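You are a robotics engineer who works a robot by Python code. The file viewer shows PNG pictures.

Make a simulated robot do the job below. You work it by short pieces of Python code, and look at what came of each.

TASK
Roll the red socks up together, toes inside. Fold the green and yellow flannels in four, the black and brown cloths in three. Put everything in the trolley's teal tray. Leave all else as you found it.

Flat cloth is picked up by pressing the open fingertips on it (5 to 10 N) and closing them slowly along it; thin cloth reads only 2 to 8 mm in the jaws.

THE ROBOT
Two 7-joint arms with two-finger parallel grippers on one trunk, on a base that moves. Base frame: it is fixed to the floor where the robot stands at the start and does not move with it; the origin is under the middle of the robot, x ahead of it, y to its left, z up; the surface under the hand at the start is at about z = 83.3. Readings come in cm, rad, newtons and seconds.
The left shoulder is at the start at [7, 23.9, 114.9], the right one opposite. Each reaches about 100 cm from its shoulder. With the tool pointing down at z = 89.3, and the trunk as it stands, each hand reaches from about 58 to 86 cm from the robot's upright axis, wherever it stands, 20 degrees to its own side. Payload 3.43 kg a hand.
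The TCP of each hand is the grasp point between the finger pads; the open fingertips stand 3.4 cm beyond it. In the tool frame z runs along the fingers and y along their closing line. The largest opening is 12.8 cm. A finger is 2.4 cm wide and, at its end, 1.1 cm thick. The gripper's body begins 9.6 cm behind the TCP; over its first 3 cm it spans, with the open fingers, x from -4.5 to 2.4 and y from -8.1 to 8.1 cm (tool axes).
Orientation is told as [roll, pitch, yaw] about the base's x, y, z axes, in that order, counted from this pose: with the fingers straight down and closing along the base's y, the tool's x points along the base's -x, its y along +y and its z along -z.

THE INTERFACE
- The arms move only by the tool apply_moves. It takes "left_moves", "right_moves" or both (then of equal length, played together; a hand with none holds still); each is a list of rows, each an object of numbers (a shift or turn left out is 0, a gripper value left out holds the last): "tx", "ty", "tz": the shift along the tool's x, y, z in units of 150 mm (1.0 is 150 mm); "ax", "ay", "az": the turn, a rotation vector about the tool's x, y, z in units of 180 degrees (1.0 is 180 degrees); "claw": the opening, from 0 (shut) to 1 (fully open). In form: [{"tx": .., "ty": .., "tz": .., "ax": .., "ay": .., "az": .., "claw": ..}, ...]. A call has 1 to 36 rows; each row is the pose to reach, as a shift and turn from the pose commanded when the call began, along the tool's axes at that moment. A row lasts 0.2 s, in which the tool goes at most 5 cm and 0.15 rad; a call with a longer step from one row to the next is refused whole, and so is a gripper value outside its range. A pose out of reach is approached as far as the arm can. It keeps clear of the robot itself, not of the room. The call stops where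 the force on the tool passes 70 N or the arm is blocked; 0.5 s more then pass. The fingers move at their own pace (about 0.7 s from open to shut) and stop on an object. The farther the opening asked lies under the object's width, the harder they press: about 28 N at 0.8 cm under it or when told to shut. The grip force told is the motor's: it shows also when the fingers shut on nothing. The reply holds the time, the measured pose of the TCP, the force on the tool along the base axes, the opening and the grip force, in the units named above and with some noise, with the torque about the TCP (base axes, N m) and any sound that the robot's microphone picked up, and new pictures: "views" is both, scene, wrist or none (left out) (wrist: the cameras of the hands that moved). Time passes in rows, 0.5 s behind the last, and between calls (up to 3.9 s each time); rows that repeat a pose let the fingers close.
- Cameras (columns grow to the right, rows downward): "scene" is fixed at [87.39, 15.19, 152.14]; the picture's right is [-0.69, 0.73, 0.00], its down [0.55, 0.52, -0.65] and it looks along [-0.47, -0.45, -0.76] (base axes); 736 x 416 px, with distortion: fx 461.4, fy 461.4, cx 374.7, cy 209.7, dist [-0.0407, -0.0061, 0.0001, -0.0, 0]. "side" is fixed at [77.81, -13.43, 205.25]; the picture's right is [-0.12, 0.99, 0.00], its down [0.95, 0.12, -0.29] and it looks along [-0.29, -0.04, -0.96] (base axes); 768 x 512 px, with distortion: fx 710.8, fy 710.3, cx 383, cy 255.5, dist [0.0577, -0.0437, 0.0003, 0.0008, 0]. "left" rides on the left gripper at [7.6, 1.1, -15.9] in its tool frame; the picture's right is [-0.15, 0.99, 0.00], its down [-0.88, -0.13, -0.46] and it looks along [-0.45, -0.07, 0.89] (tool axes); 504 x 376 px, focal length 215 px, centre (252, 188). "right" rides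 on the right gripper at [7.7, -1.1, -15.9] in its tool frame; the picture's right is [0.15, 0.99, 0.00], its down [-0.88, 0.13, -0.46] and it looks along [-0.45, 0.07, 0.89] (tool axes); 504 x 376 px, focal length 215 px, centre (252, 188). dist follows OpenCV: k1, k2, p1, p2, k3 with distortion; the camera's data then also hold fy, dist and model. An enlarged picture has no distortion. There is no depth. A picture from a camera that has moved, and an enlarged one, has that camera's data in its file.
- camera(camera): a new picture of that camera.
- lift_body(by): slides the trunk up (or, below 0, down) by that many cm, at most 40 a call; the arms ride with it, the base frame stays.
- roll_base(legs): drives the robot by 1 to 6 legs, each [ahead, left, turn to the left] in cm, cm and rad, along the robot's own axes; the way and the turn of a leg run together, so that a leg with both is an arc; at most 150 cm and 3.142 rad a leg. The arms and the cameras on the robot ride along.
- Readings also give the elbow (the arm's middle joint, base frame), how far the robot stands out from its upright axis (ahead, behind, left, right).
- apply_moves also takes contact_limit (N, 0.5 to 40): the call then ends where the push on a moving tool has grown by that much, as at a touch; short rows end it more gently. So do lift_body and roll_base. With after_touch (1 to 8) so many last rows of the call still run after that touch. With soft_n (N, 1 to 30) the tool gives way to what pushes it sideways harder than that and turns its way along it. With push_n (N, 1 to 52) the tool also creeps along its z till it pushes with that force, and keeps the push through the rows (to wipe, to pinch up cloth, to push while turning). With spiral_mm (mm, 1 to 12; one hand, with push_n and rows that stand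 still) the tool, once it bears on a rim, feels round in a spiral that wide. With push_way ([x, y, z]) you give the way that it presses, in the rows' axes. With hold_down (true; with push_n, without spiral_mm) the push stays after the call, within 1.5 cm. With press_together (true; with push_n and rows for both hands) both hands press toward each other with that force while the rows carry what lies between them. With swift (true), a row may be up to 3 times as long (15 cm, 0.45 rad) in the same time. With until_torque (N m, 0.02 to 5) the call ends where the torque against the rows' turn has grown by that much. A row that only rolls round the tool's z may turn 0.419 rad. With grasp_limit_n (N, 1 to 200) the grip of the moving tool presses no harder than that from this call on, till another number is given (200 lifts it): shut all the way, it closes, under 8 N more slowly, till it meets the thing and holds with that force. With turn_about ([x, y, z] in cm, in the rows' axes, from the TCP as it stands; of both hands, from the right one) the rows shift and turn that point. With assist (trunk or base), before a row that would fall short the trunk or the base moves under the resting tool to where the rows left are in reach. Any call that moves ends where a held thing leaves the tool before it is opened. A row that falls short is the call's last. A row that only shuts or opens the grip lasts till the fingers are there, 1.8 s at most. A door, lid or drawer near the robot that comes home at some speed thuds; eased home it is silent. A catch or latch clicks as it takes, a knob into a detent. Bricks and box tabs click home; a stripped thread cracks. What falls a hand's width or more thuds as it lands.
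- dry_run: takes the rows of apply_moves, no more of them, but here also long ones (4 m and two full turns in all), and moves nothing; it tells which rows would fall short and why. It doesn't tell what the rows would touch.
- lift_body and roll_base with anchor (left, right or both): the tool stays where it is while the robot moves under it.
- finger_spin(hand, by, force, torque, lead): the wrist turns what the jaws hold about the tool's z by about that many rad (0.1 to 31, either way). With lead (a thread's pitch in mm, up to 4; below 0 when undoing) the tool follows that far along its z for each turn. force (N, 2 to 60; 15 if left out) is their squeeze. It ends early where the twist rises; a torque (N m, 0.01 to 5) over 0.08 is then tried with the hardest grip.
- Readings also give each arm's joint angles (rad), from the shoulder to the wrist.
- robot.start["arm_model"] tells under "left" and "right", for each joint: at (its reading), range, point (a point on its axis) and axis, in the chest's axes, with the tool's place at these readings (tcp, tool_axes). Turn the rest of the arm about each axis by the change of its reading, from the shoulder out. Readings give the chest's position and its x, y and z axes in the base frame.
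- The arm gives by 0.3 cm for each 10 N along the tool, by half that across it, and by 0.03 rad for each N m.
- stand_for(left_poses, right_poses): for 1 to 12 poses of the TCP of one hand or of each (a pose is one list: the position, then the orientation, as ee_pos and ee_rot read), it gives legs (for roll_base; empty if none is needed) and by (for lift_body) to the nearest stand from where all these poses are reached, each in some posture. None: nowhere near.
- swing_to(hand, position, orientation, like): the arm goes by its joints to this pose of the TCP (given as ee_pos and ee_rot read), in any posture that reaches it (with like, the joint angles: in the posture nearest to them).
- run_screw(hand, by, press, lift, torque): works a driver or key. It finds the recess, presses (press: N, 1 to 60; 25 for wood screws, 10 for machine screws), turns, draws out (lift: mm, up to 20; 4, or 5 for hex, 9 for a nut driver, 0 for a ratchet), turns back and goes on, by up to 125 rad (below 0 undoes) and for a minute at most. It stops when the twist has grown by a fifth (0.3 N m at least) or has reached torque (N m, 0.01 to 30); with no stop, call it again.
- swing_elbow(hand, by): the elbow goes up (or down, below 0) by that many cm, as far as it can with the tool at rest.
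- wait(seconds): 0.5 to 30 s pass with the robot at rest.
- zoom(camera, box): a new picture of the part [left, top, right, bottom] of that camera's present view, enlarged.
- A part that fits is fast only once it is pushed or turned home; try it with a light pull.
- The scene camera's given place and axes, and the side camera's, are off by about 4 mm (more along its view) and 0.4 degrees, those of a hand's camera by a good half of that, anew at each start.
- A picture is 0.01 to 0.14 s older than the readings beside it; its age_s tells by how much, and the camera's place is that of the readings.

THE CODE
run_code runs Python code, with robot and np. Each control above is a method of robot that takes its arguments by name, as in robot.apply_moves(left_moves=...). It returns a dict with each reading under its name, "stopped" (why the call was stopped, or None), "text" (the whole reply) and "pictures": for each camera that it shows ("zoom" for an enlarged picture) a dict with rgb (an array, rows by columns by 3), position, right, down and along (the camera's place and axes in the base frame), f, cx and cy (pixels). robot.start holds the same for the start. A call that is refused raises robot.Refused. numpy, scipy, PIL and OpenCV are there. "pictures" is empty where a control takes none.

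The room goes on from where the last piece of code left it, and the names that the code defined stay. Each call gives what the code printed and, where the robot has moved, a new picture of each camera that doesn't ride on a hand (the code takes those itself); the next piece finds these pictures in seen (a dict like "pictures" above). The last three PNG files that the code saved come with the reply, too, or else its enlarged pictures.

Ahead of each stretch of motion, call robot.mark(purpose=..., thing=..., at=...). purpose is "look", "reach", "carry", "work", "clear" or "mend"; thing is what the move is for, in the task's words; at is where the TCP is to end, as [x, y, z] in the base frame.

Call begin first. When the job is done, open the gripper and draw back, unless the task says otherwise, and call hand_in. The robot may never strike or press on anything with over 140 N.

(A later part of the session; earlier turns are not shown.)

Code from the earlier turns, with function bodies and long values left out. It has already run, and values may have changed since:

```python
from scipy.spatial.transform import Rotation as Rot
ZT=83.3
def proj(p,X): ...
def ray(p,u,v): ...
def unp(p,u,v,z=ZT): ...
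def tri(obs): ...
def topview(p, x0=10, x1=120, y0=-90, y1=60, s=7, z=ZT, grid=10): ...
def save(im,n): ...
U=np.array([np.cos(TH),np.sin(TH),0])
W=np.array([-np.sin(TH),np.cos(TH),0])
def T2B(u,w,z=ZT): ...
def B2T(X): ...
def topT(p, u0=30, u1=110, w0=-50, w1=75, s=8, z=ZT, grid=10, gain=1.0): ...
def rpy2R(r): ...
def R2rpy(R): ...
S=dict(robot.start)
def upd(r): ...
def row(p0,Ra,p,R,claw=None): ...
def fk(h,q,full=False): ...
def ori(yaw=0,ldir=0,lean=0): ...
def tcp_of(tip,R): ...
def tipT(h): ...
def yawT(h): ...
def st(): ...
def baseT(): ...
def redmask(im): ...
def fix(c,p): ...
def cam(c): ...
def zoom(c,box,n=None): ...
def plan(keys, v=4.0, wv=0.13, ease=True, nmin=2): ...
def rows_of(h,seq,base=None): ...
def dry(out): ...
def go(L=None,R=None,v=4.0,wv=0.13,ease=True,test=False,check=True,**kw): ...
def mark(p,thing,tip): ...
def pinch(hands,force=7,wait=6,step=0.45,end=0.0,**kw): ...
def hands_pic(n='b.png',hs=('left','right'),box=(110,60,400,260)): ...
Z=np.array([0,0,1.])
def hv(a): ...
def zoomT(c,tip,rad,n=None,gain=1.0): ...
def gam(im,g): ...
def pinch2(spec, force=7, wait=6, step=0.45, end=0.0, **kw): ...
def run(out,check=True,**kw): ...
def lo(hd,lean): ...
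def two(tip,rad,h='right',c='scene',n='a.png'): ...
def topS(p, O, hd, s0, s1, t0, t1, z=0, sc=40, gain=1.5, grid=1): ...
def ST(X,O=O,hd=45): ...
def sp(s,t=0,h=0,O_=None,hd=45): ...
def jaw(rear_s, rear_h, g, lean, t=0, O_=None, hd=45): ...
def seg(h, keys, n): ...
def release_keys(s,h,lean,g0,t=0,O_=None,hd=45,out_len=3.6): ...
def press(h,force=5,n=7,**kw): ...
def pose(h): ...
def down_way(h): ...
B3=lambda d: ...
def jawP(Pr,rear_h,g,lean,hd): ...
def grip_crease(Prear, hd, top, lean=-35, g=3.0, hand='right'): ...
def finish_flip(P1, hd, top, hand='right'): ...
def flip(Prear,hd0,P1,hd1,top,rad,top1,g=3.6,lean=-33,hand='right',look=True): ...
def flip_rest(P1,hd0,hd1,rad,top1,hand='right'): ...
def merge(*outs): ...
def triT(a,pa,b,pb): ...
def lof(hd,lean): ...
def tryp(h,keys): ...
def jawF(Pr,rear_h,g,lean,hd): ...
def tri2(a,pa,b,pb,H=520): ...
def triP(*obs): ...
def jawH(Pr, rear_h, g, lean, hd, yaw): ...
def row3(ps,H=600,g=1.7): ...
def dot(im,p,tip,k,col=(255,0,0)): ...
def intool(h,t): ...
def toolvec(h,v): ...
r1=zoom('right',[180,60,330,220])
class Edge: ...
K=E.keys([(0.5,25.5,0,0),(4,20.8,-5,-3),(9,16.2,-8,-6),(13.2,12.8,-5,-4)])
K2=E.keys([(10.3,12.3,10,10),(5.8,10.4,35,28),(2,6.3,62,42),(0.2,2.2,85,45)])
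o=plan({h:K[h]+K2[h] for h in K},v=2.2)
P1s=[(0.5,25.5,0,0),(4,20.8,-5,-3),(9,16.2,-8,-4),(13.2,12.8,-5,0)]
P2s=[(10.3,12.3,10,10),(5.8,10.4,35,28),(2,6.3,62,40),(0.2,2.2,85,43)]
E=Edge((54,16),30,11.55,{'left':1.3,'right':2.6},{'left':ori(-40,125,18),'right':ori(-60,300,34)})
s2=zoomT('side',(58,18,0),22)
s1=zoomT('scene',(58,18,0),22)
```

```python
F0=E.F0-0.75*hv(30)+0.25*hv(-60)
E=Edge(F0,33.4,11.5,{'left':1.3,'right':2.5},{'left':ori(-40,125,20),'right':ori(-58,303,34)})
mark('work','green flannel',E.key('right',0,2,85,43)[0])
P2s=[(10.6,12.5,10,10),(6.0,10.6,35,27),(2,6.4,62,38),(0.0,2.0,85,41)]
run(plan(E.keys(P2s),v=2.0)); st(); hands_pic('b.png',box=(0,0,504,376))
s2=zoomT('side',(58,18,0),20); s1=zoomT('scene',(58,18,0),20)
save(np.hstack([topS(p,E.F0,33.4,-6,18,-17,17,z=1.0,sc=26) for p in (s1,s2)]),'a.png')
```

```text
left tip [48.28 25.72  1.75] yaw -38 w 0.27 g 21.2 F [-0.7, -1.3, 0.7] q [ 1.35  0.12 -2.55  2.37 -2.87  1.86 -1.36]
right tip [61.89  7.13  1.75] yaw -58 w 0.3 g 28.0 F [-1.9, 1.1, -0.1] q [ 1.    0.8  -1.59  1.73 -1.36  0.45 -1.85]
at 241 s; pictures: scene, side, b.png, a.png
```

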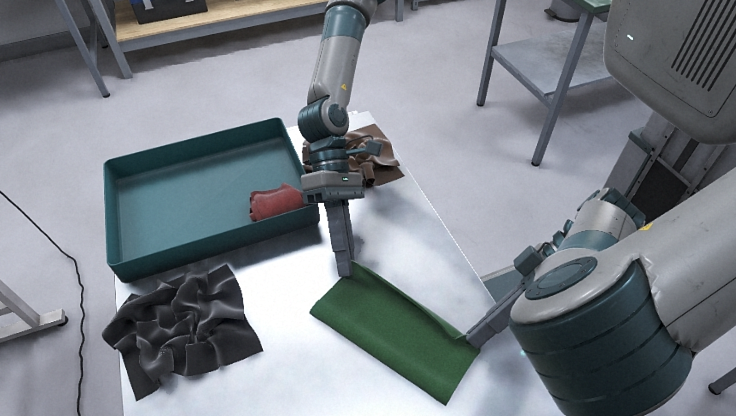

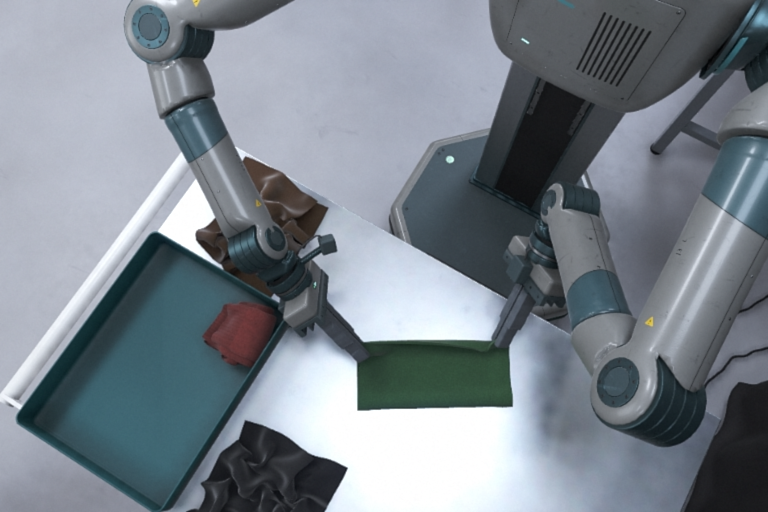

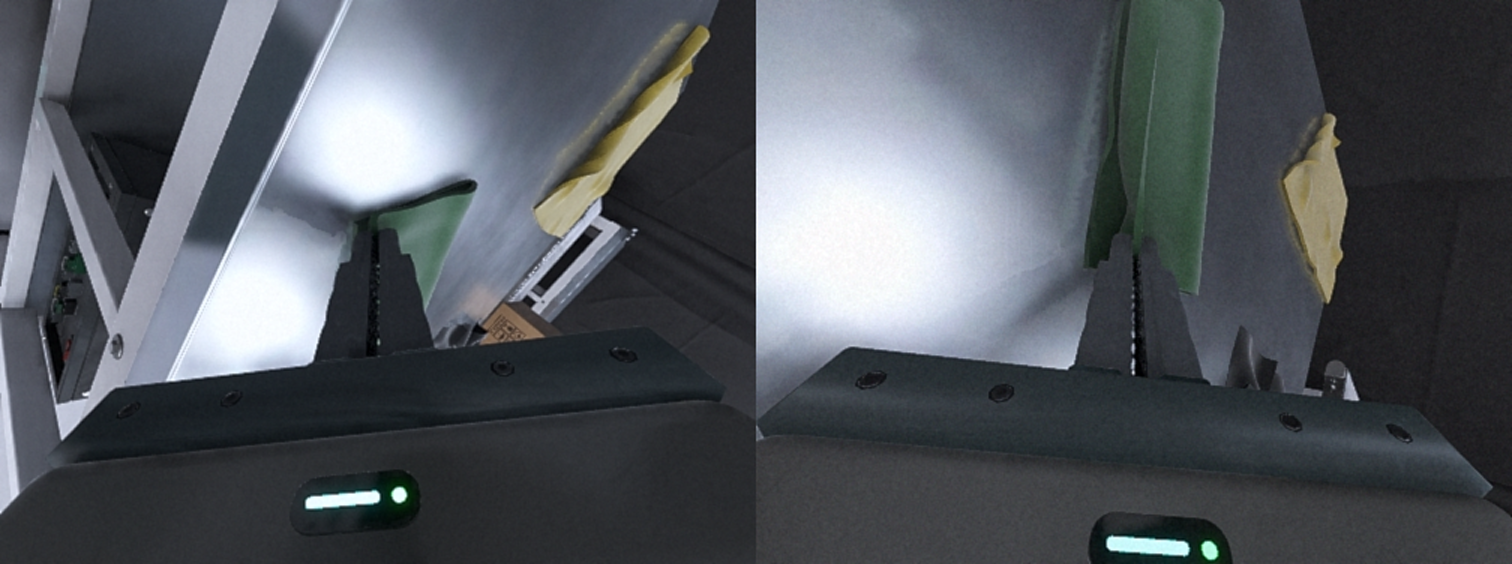

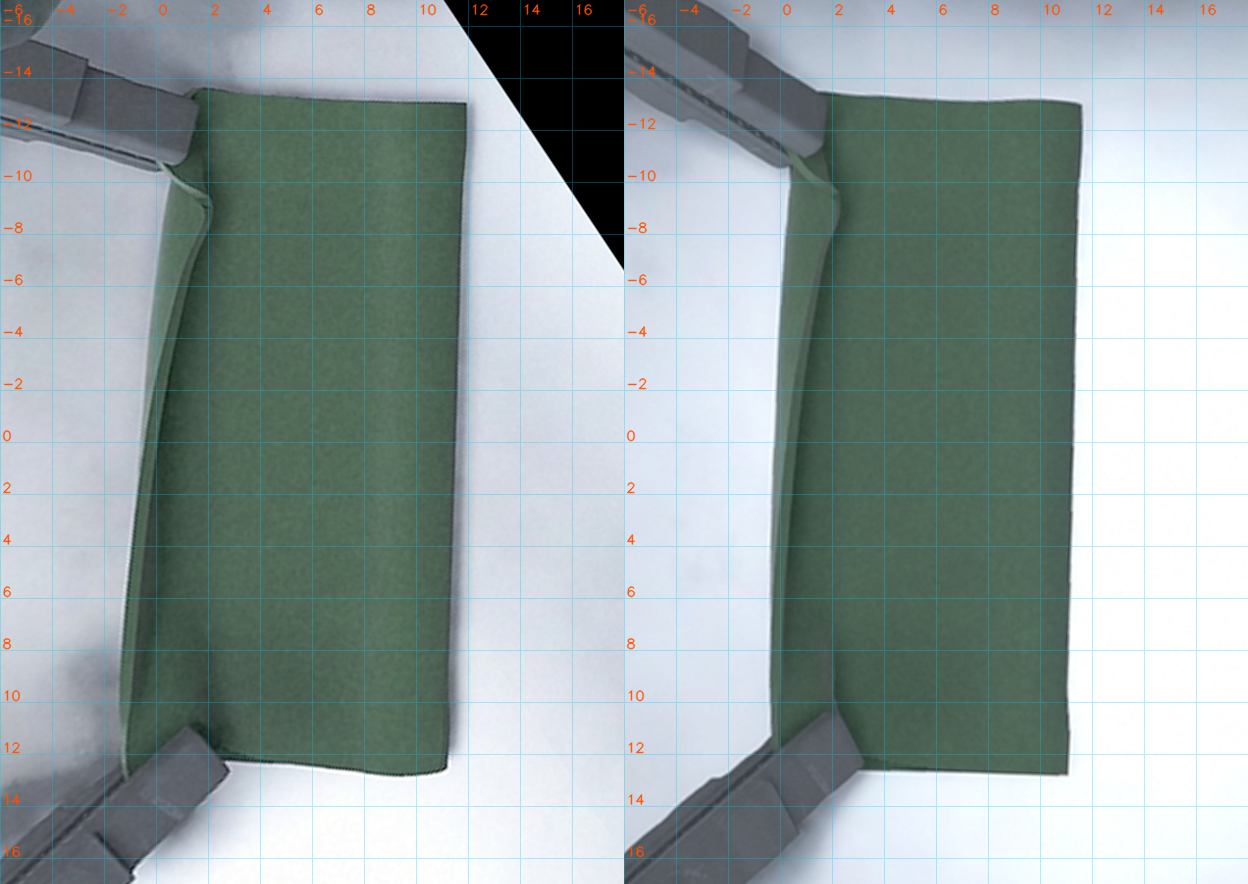

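```python
def let_go(hands,g=1.8,back=3.5,extra=None,up=0.35):
    out={}
    for h in hands:
        t=tipT(h); R=pose(h)[1]; zt=toolvec(h,[0,0,1]); yv=toolvec(h,[0,1,0]); yv=yv*np.sign(yv[2])
        w0=S[h+'_gripper_width']; c=t+yv*(g-w0)/2*(1 if yv[2]>0.3 else 0)
        out[h]=seg(h,[(t,R,w0),(c,R,g),(c-back*zt+up*Z,R,g)],[2,3])
    return out
mark('clear','green flannel',(60,3,12))
run(let_go(['left','right']))
go(L=[((46,27,10),ori(-30,170,30),2.5),((50,36,18),ori(0,150,10),3)],R=[((60,2,10),ori(-55,260,35),2.5),((62,1,17),ori(-45,260,10),3)],v=3.5)
st(); s2=zoomT('side',(58,18,0),20); s1=zoomT('scene',(58,18,0),20)
save(np.hstack([topS(p,E.F0,33.4,-6,18,-17,17,z=1.0,sc=26) for p in (s1,s2)]),'a.png'); hands_pic('b.png',box=(0,0,504,376))
```

```text
Traceback (most recent call last):
  File "code70", line 11, in <module>
    go(L=[((46,27,10),ori(-30,170,30),2.5),((50,36,18),ori(0,150,10),3)],R=[((60,2,10),ori(-55,260,35),2.5),((62,1,17),ori(-45,260,10),3)],v=3.5)
    ~~^^^^^^^^^^^^^^^^^^^^^^^^^^^^^^^^^^^^^^^^^^^^^^^^^^^^^^^^^^^^^^^^^^^^^^^^^^^^^^^^^^^^^^^^^^^^^^^^^^^^^^^^^^^^^^^^^^^^^^^^^^^^^^^^^^^^^^^^^^^
  File "code9", line 78, in go
    return run(out,check,**kw)
  File "code16", line 5, in run
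    if 'fall short' in t: raise RuntimeError('DRY: '+t)
                          ^^^^^^^^^^^^^^^^^^^^^^^^^^^^^
RuntimeError: DRY: left hand would fall short: row 2, 3, 4, 5, 6, 7, 8, 9, 10, 11 (row 2: joint 4 at its end (1 is at the shoulder); short by 1.1 cm and 0.087 rad; another posture of the arm reaches the last pose; with assist the robot looks for a place from which the rows are in reach)
at 243 s; pictures: scene, side
```

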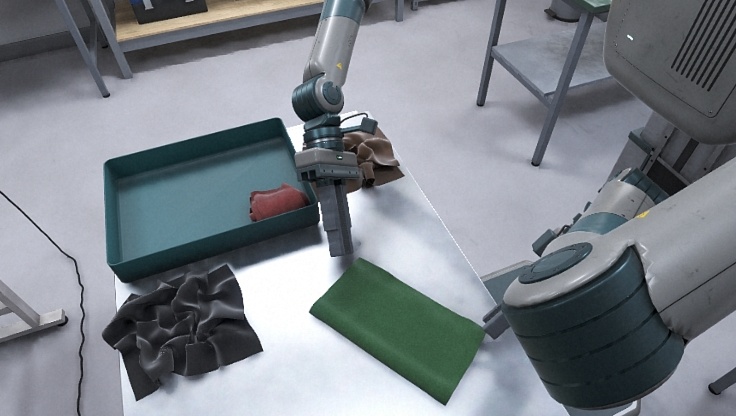

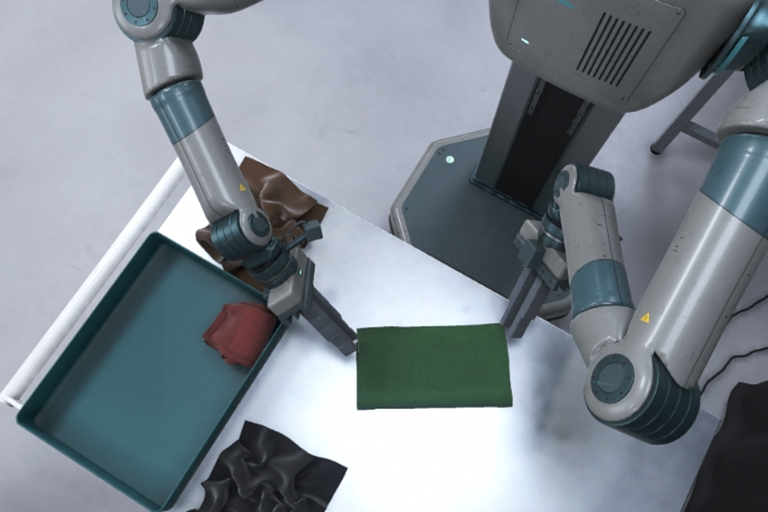

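```python
st(); s2=zoomT('side',(58,18,0),20); s1=zoomT('scene',(58,18,0),20)
save(np.hstack([topS(p,E.F0,33.4,-6,18,-17,17,z=0.8,sc=26) for p in (s1,s2)]),'a.png'); hands_pic('b.png',box=(150,60,380,240))
```

```text
left tip [46.22 26.07  5.01] yaw -38 w 1.78 g 0.1 F [-0.4, 0.0, -0.4] q [ 1.37  0.1  -2.53  2.48 -2.82  1.96 -1.32]
right tip [61.89  4.8   4.74] yaw -58 w 1.86 g 0.0 F [-1.5, 0.5, -1.4] q [ 1.02  0.87 -1.56  1.78 -1.33  0.49 -1.86]
at 243 s; pictures: a.png, b.png
```

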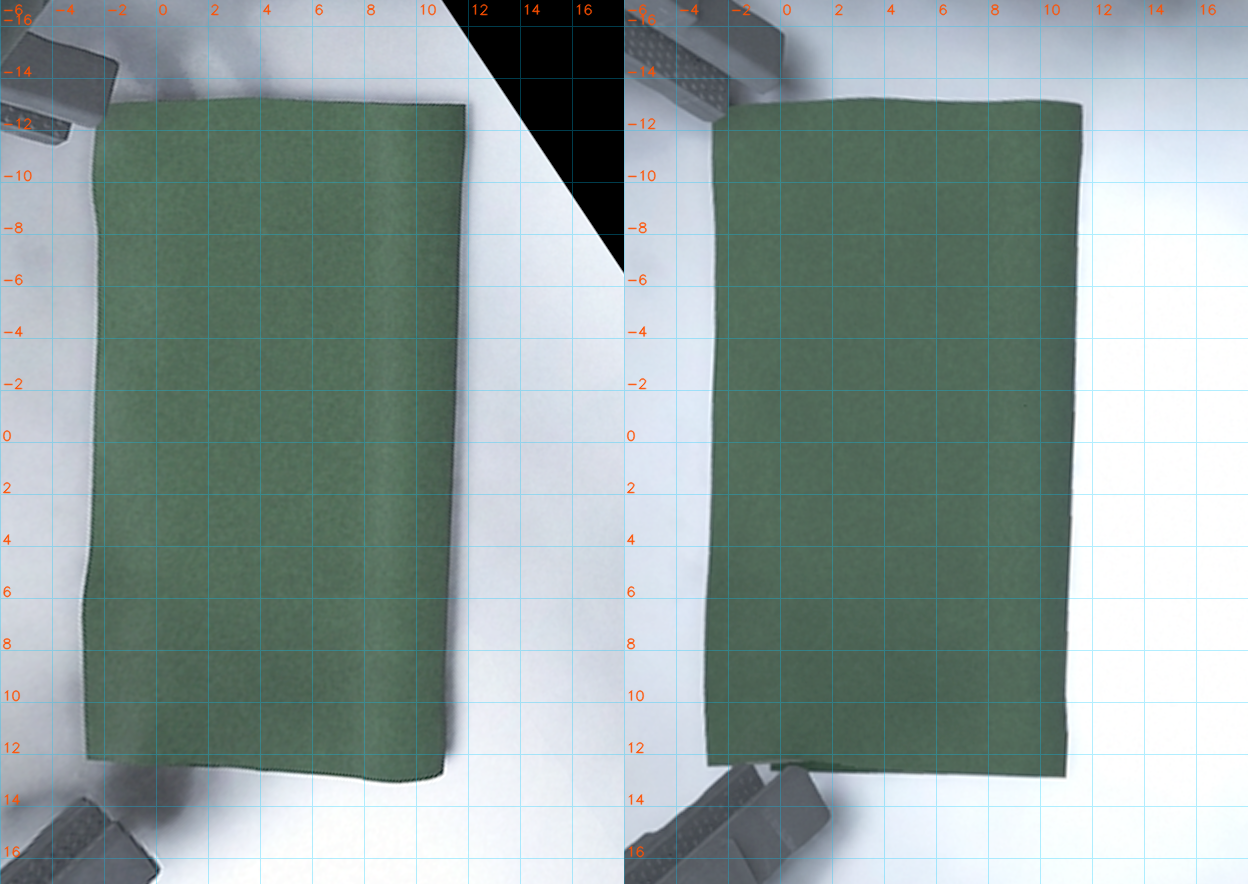

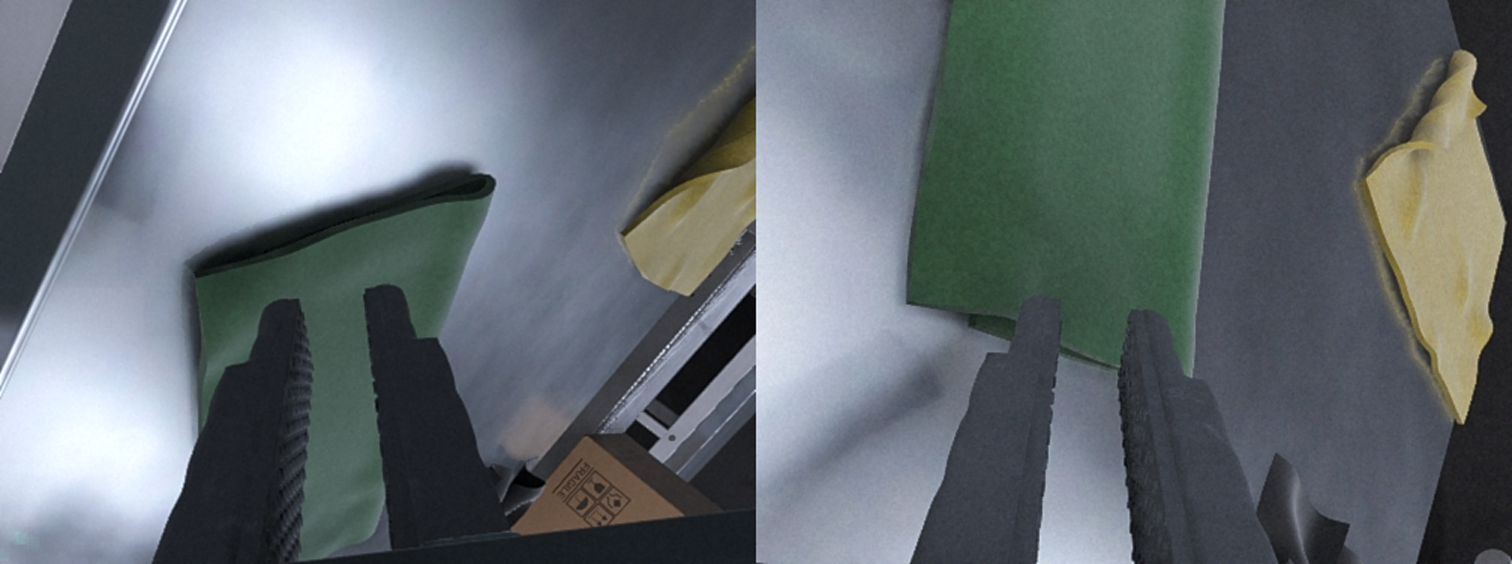

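```python
def ep(d,t,h): return E.F0+d*hv(E.hd)+t*hv(E.hd-90)+h*Z
mark('mend','green flannel',ep(11.8,0,1.3))
Rr=ori(32)
L=[((50,30,8),ori(-35,170,30),2.5),((57,40,14),ori(-10,150,12),4),((66,48,18),ori(10),8)]
R=[((62,7,9),ori(-35,260,30),5),(ep(7.5,2,8),ori(15,260,8),10),(ep(9.2,0,3.5),Rr,11)]
go(L=L,R=R,v=3.5,wv=0.14,test=True)
go(L=L,R=R,v=3.5,wv=0.14)
go(R=[(ep(9.2,0,1.35),Rr,11),(ep(11.7,0,1.35),Rr,11),(ep(11.7,0,3.0),Rr,11),(ep(9,5,7),Rr,7)],v=[1.2,0.6,1.5,3])
st(); s2=zoomT('side',(58,18,0),20); s1=zoomT('scene',(58,18,0),20); r1=zoom('right',[60,20,504,300])
save(np.hstack([topS(p,E.F0,33.4,-6,18,-17,17,z=0.8,sc=22) for p in (s1,s2,r1)]),'a.png')
```

```text
15 left hand would fall short: row 2, 3, 4, 5 (row 2: joint 4, 5 at its end (1 is at the shoulder); short by 1.2 cm and 0.07 rad; another posture of the arm reaches the last pose; with assist the robot looks for a place from which the rows are in reach)
Traceback (most recent call last):
  File "code72", line 8, in <module>
    go(L=L,R=R,v=3.5,wv=0.14)
    ~~^^^^^^^^^^^^^^^^^^^^^^^
  File "code9", line 78, in go
    return run(out,check,**kw)
  File "code16", line 5, in run
    if 'fall short' in t: raise RuntimeError('DRY: '+t)
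                          ^^^^^^^^^^^^^^^^^^^^^^^^^^^^^
RuntimeError: DRY: left hand would fall short: row 2, 3, 4, 5 (row 2: joint 4, 5 at its end (1 is at the shoulder); short by 1.2 cm and 0.07 rad; another posture of the arm reaches the last pose; with assist the robot looks for a place from which the rows are in reach)
at 243 s; pictures: scene, side
```

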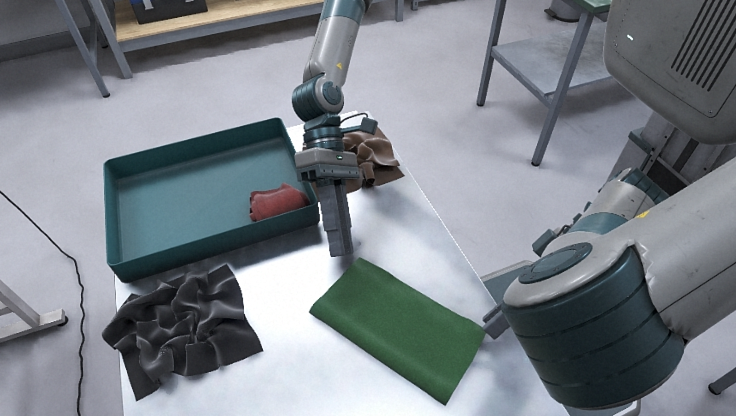

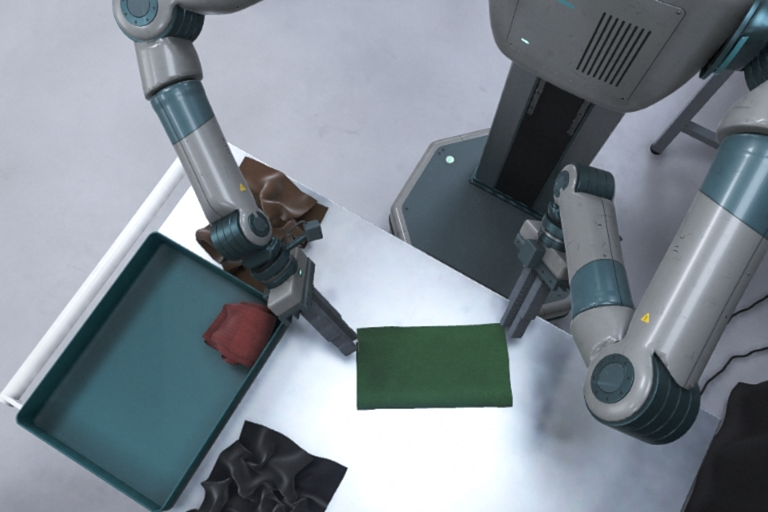

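```python
L=[((56,30,6.5),ori(-36,185,30),2.5),((63,40,12),ori(-10,170,14),4),((68,48,18),ori(10),8)]
go(L=L,R=R,v=3.5,wv=0.14)
go(R=[(ep(9.2,0,1.35),Rr,11),(ep(11.7,0,1.35),Rr,11),(ep(11.7,0,3.0),Rr,11),(ep(9,5,7),Rr,7)],v=[1.2,0.6,1.5,3])
st(); s2=zoomT('side',(58,18,0),20); s1=zoomT('scene',(58,18,0),20); r1=zoom('right',[60,20,504,300])
save(np.hstack([topS(p,E.F0,33.4,-6,18,-17,17,z=0.8,sc=22) for p in (s1,s2,r1)]),'a.png')
```

```text
left tip [67.85 48.03 18.1 ] yaw 10 w 8.02 g 0.0 F [0.4, -0.1, -0.5] q [ 1.82  0.84 -2.06  1.68 -1.44  1.25 -2.19]
right tip [63.7  16.22  6.98] yaw 32 w 7.02 g 0.0 F [-0.2, 0.1, -0.4] q [ 1.52  0.17 -1.92  1.55 -1.62  1.22 -2.3 ]
at 250 s; pictures: scene, side, a.png
```

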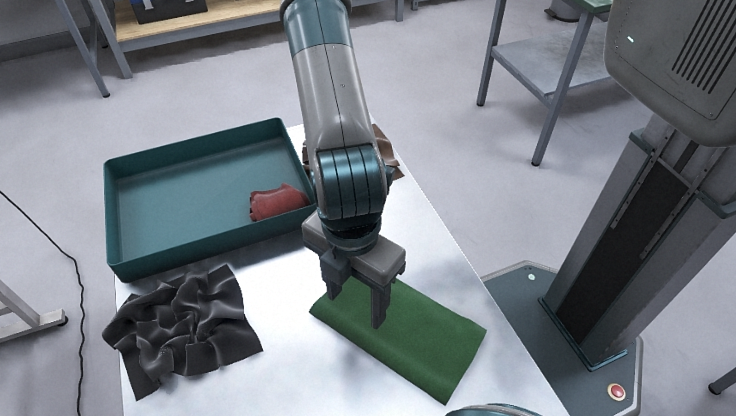

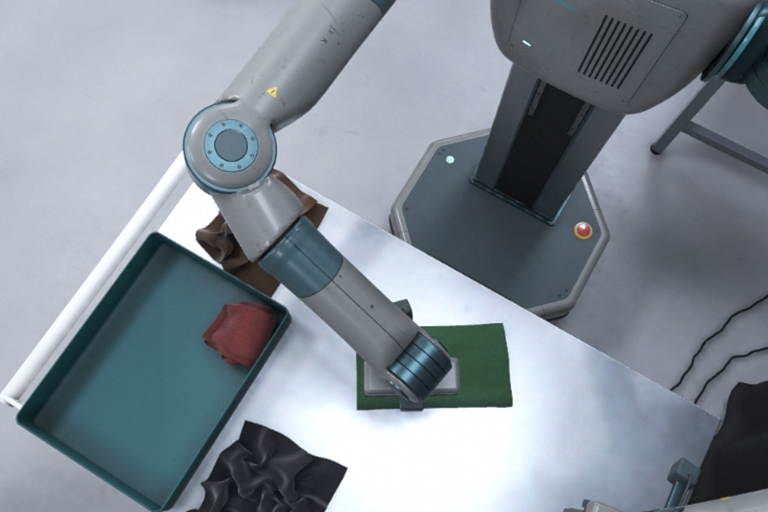

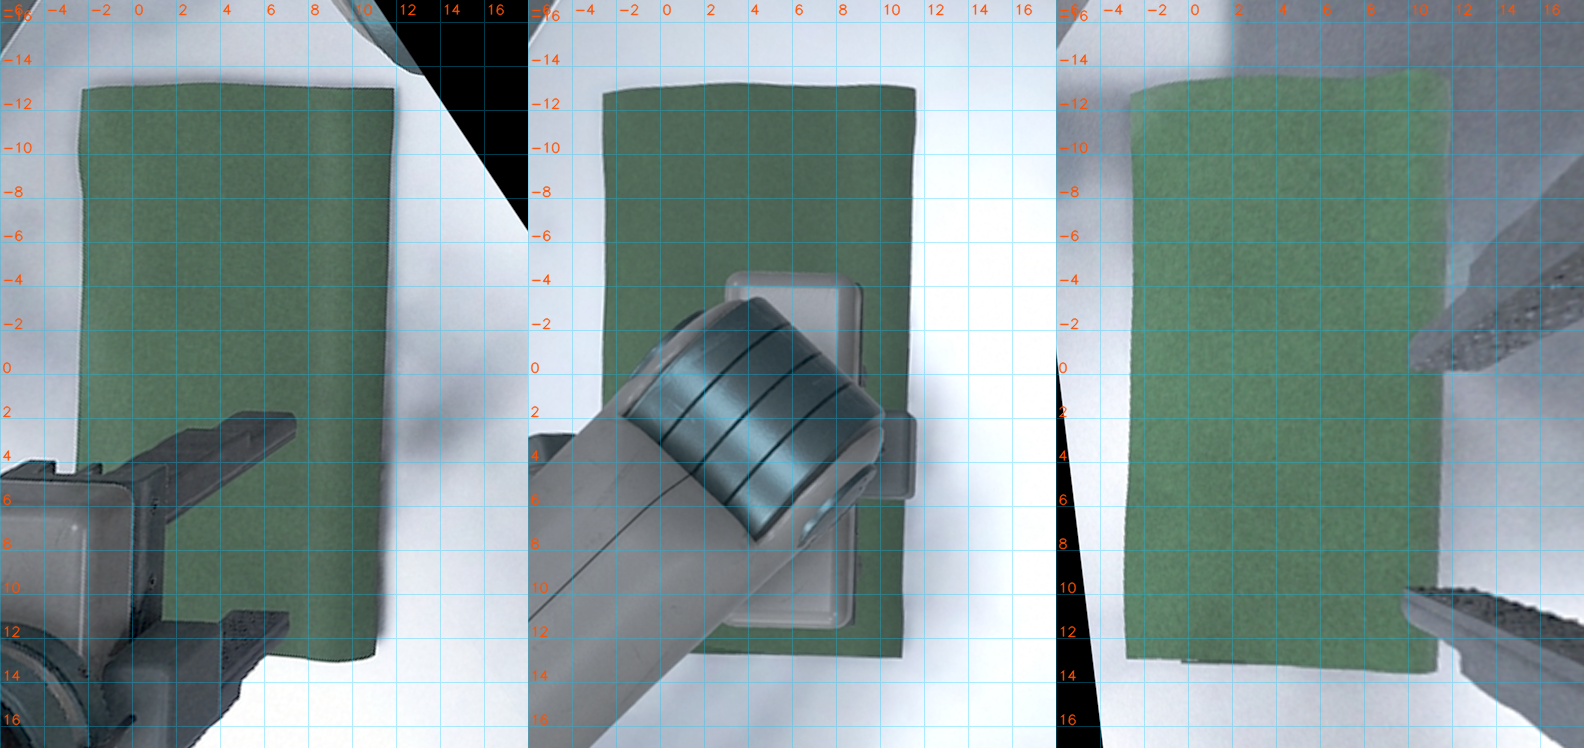

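```python
go(R=[(ep(9.4,0,3.0),Rr,11),(ep(9.4,0,0.95),Rr,11),(ep(11.9,0,0.95),Rr,11)],v=[3,1.2,0.6])
st()
go(R=[(ep(11.9,0,3.0),Rr,11),(ep(8,8,6),Rr,6)],v=[1.5,3])
s2=zoomT('side',(58,18,0),20); s1=zoomT('scene',(58,18,0),20); r1=zoom('right',[60,20,504,300])
save(np.hstack([topS(p,E.F0,33.4,-6,18,-17,17,z=0.8,sc=22) for p in (s1,s2,r1)]),'a.png')
```

```text
left tip [67.83 48.02 18.11] yaw 10 w 8.02 g 0.1 F [0.3, 0.4, -0.3] q [ 1.82  0.84 -2.06  1.68 -1.44  1.25 -2.19]
right tip [63.43 21.9   0.99] yaw 32 w 10.96 g 0.1 F [-0.8, -0.3, 0.3] q [ 1.41  0.03 -1.93  1.37 -1.66  1.18 -2.31]
at 254 s; pictures: scene, side, a.png
```

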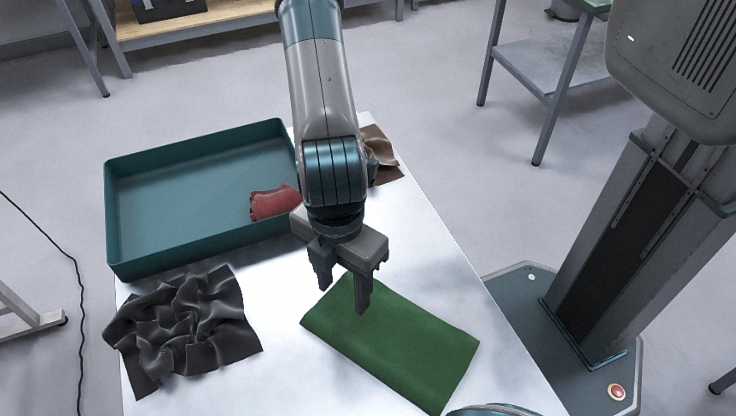

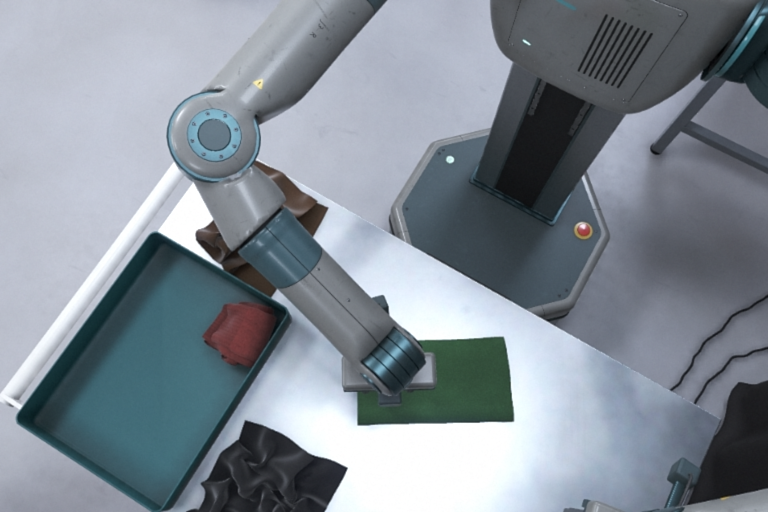

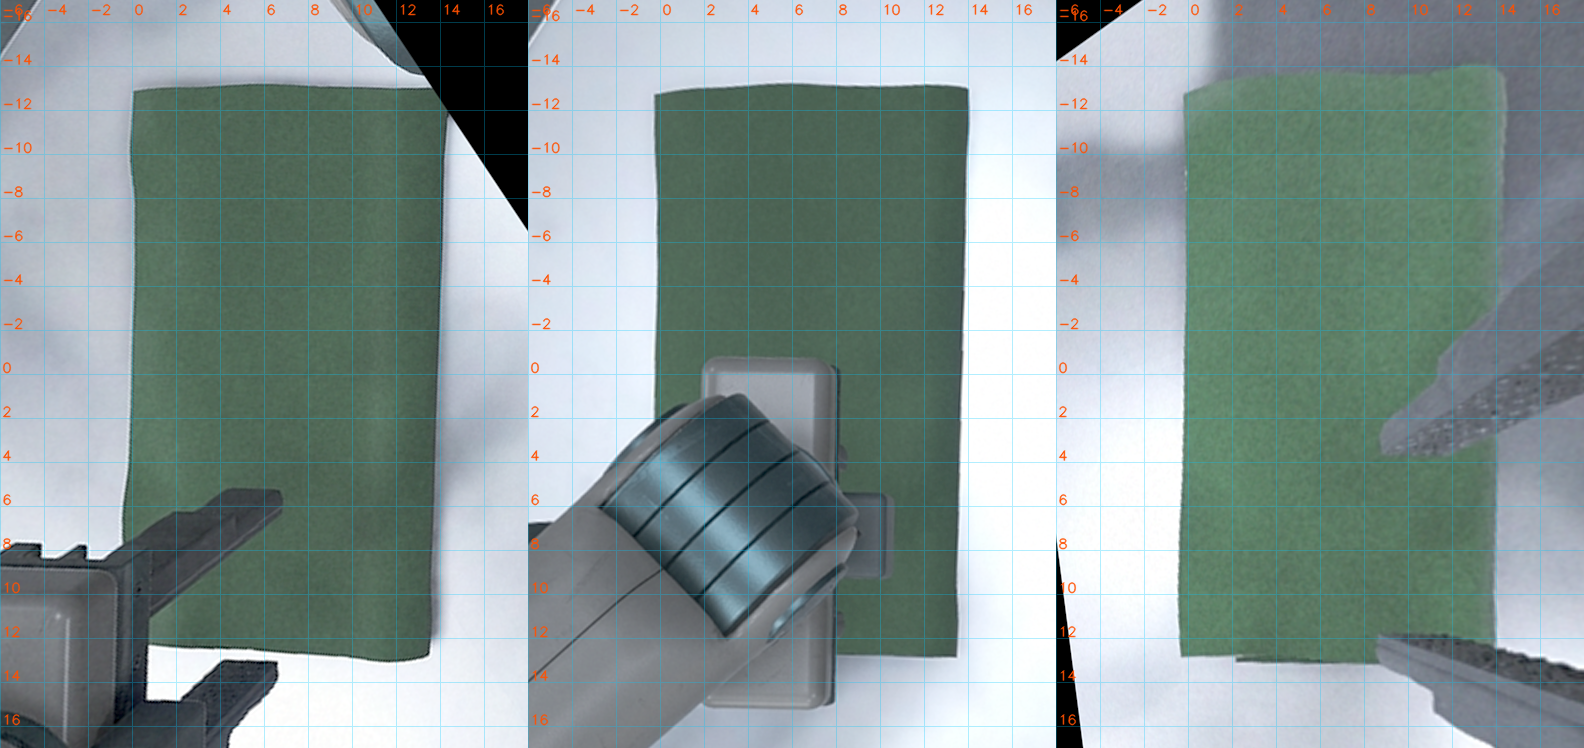

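```python
def corner_keys(C,hd,yaw,g=3.9,out_=0.35,lean=7,h0=1.1):
    # outer finger on the table just beyond the corner C, inner finger on the cloth along the diagonal hd
    c=np.array([C[0],C[1],0.])+(g/2-out_)*hv(hd); R=ori(yaw,hd+180,lean)
    return [(c+4*Z,R,g),(c+h0*Z,R,g)]
CLc=ep(-0.15,-12.8,0); CRc=ep(-0.35,12.5,0)
mark('mend','green flannel',CRc)
kL=corner_keys(CLc,-11.6,78.4,h0=1.2); kR=corner_keys(CRc,78.4,-11.6,h0=1.2)
go(L=[((54,34,11),ori(60),4.5)]+kL,R=[(kR[0][0]+np.array([1,2,2.5]),ori(0),4.2)]+kR,v=[4,3,2],wv=0.145)
st()
pinch2({'left':1.5*hv(-11.6),'right':1.5*hv(78.4)},force=6); PRESSED={'left':6,'right':6}; st(); hands_pic('b.png',box=(150,80,360,240))
```

```text
left tip [47.84 25.75  1.12] yaw 78 w 3.92 g 0.0 F [-0.2, -0.2, 0.0] q [ 1.44  0.51 -2.12  2.23 -2.2   1.19  0.12]
right tip [60.42  6.26  1.14] yaw -12 w 3.89 g 0.0 F [-0.4, 0.1, -0.1] q [ 1.42  0.47 -1.95  1.78 -1.82  1.05 -1.55]
left tip [49.41 25.45  0.37] yaw 78 w 0.54 g 6.3 F [-1.7, 0.8, 5.1] q [ 1.43  0.5  -2.11  2.18 -2.19  1.18  0.09]
right tip [60.73  7.8   0.38] yaw -12 w 0.38 g 8.5 F [-1.4, -1.0, 5.6] q [ 1.4   0.43 -1.94  1.75 -1.82  1.05 -1.54]
at 262 s; pictures: scene, side, b.png
```

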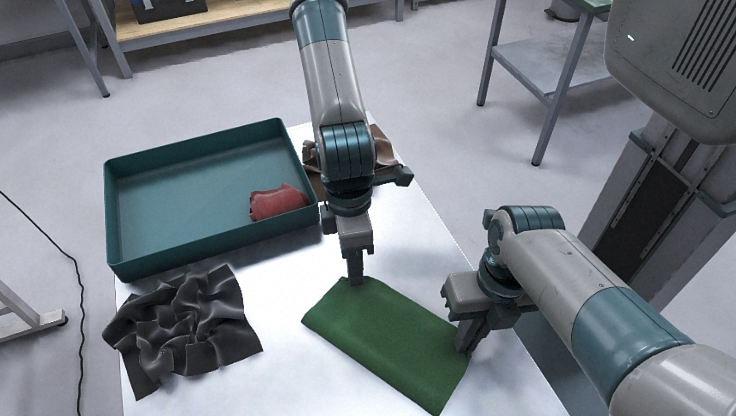

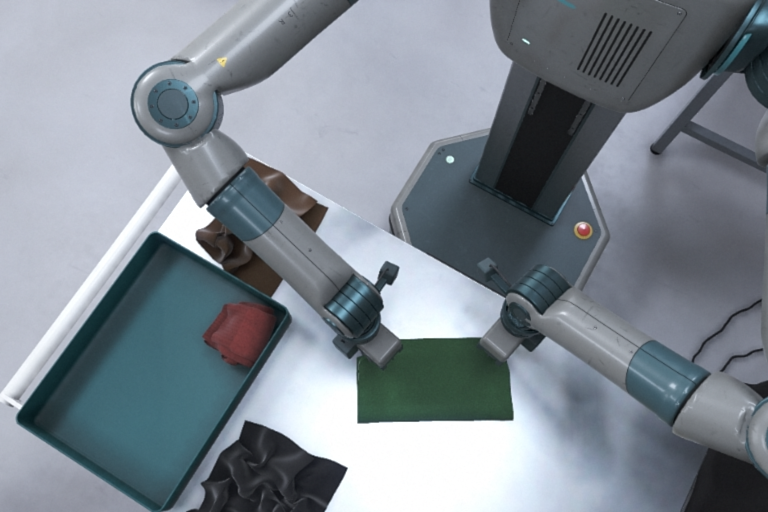

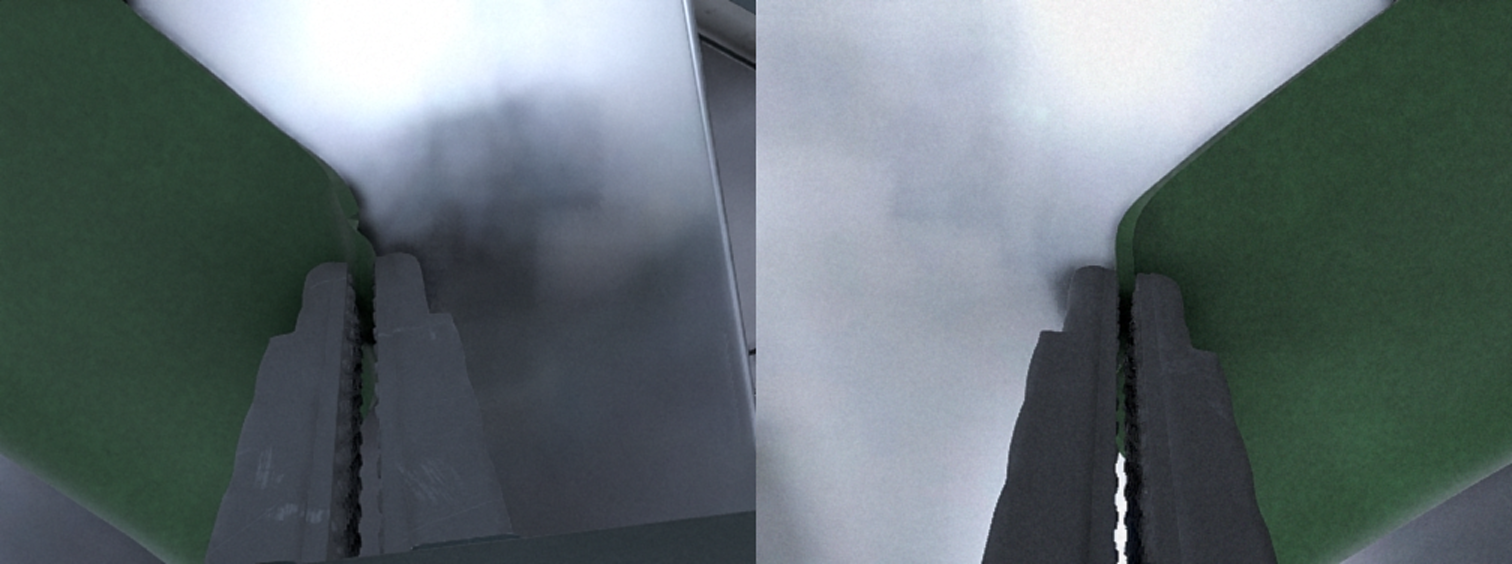

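```python
st()
```

```text
left tip [49.41 25.45  0.37] yaw 78 w 0.54 g 6.3 F [-1.7, 0.8, 5.1] q [ 1.43  0.5  -2.11  2.18 -2.19  1.18  0.09]
right tip [60.73  7.8   0.38] yaw -12 w 0.38 g 8.5 F [-1.4, -1.0, 5.6] q [ 1.4   0.43 -1.94  1.75 -1.82  1.05 -1.54]
at 262 s; pictures: none, as the robot has not moved
```

```python
p=cam('side'); save(p['rgb'],'a.png'); p2=cam('scene'); save(p2['rgb'],'b.png')
```

```text
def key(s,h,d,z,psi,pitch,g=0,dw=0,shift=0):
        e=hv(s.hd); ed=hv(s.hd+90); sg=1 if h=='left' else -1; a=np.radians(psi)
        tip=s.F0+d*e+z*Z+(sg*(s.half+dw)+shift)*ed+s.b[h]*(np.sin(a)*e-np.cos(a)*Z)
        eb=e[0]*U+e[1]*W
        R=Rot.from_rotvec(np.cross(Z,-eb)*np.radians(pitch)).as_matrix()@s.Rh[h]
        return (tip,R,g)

at 262 s; pictures: a.png, b.png
```

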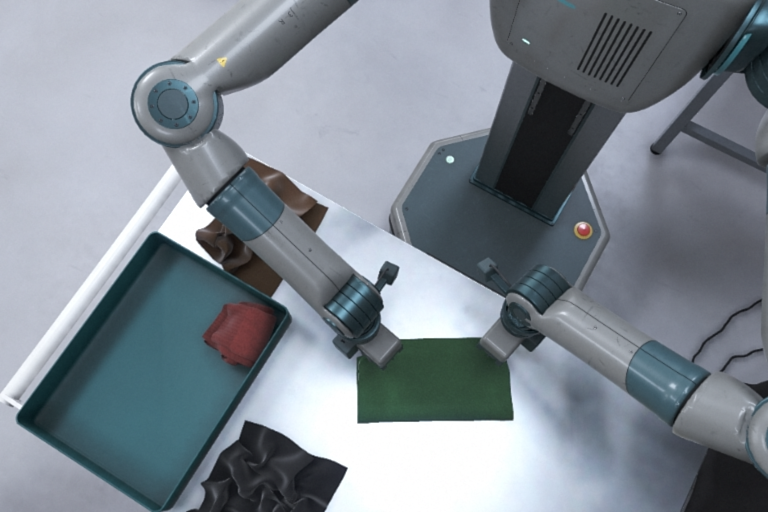

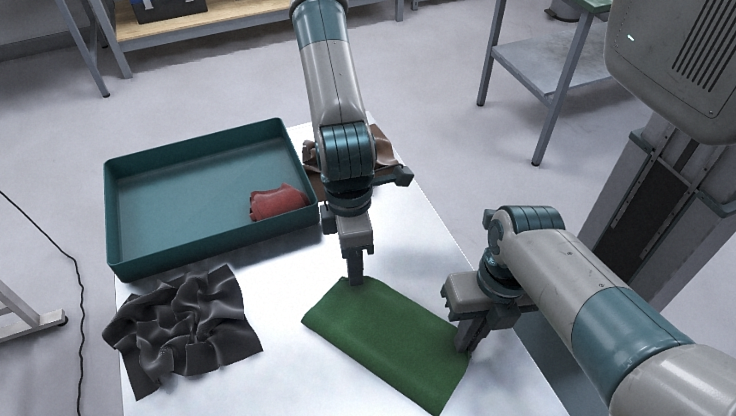

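```python
tL=tipT('left').copy(); tR=tipT('right').copy(); RL=pose('left')[1]; RR_=pose('right')[1]
print(tL,tR)
G0={'left':np.array([49.41,25.45,0.]),'right':np.array([60.73,7.8,0.])}
e=hv(33.4)
mark('work','green flannel',G0['right']+4.2*e+5.5*Z)
out=plan({'left':[(G0['left']+1.2*e+2.6*Z,RL,0),(G0['left']+4.4*e+5.5*Z,RL,0)],'right':[(G0['right']+1.2*e+2.6*Z,RR_,0),(G0['right']+4.4*e+5.5*Z,RR_,0)]},v=1.6)
run(out); PRESSED={}
st()
a=zoomT('scene',ep(7,0,2),19); b=zoomT('side',ep(7,0,2),19); save(row3([a,b],600,1.6),'a.png'); hands_pic()
```

```text
[49.41 25.45  0.37] [60.73  7.8   0.38]
left tip [53.11 27.9   5.41] yaw 78 w 0.54 g 6.0 F [-0.5, -0.3, -0.7] q [ 1.55  0.58 -2.09  2.17 -2.04  1.15 -0.05]
right tip [64.41 10.26  5.38] yaw -12 w 0.35 g 8.9 F [-0.7, 0.3, -0.9] q [ 1.47  0.38 -1.89  1.66 -1.7   1.11 -1.62]
at 263 s; pictures: scene, side, a.png, b.png
```

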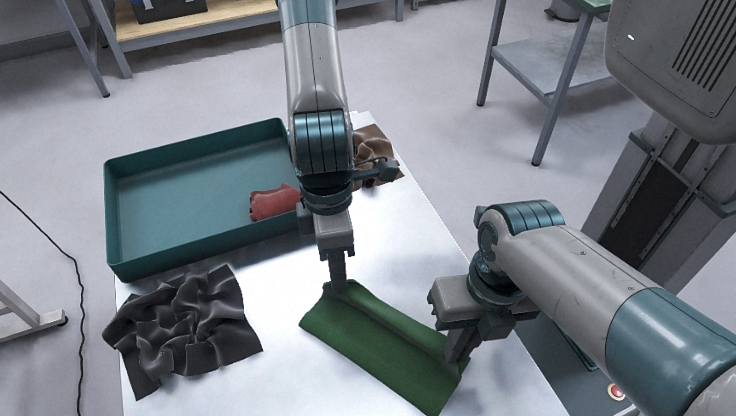

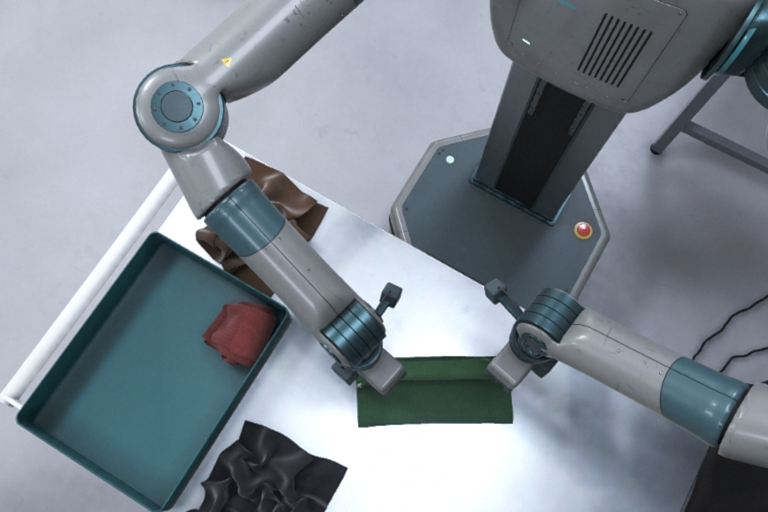

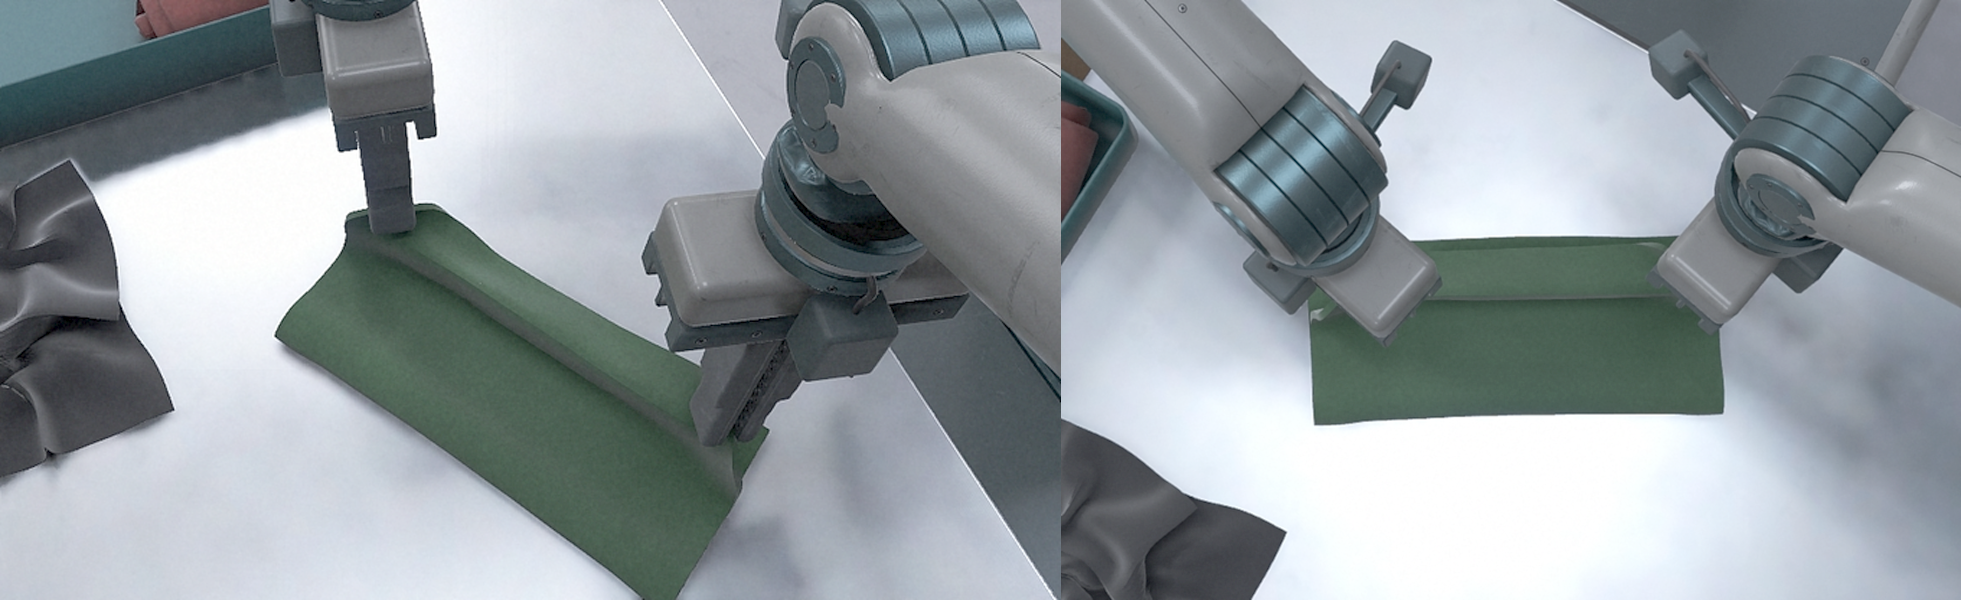

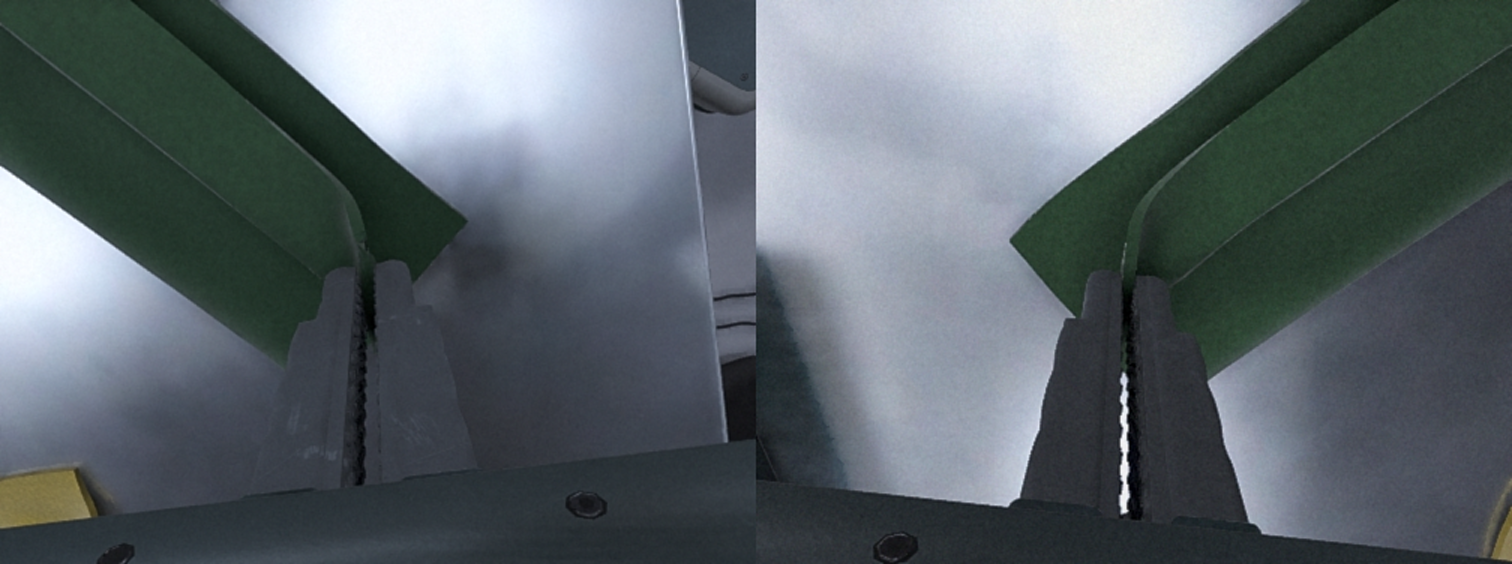

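```python
p=zoomT('side',ep(7,0,0),19); save(topS(p,E.F0,33.4,-4,20,-17,17,0.3,30,1.8),'a.png')
pl=cam('left'); pr=cam('right')
save(np.hstack([topS(pl,E.F0,33.4,-4,20,-17,17,0.3,25,1.8),topS(pr,E.F0,33.4,-4,20,-17,17,0.3,25,1.8)]),'b.png')
for h in('left','right'):
    t=tipT(h)-E.F0; print(h,t@hv(33.4),t@hv(33.4-90))
```

```text
left 6.574004002364197 -10.63075328124085
right 6.296673675345003 10.321149414238155
at 263 s; pictures: a.png, b.png
```

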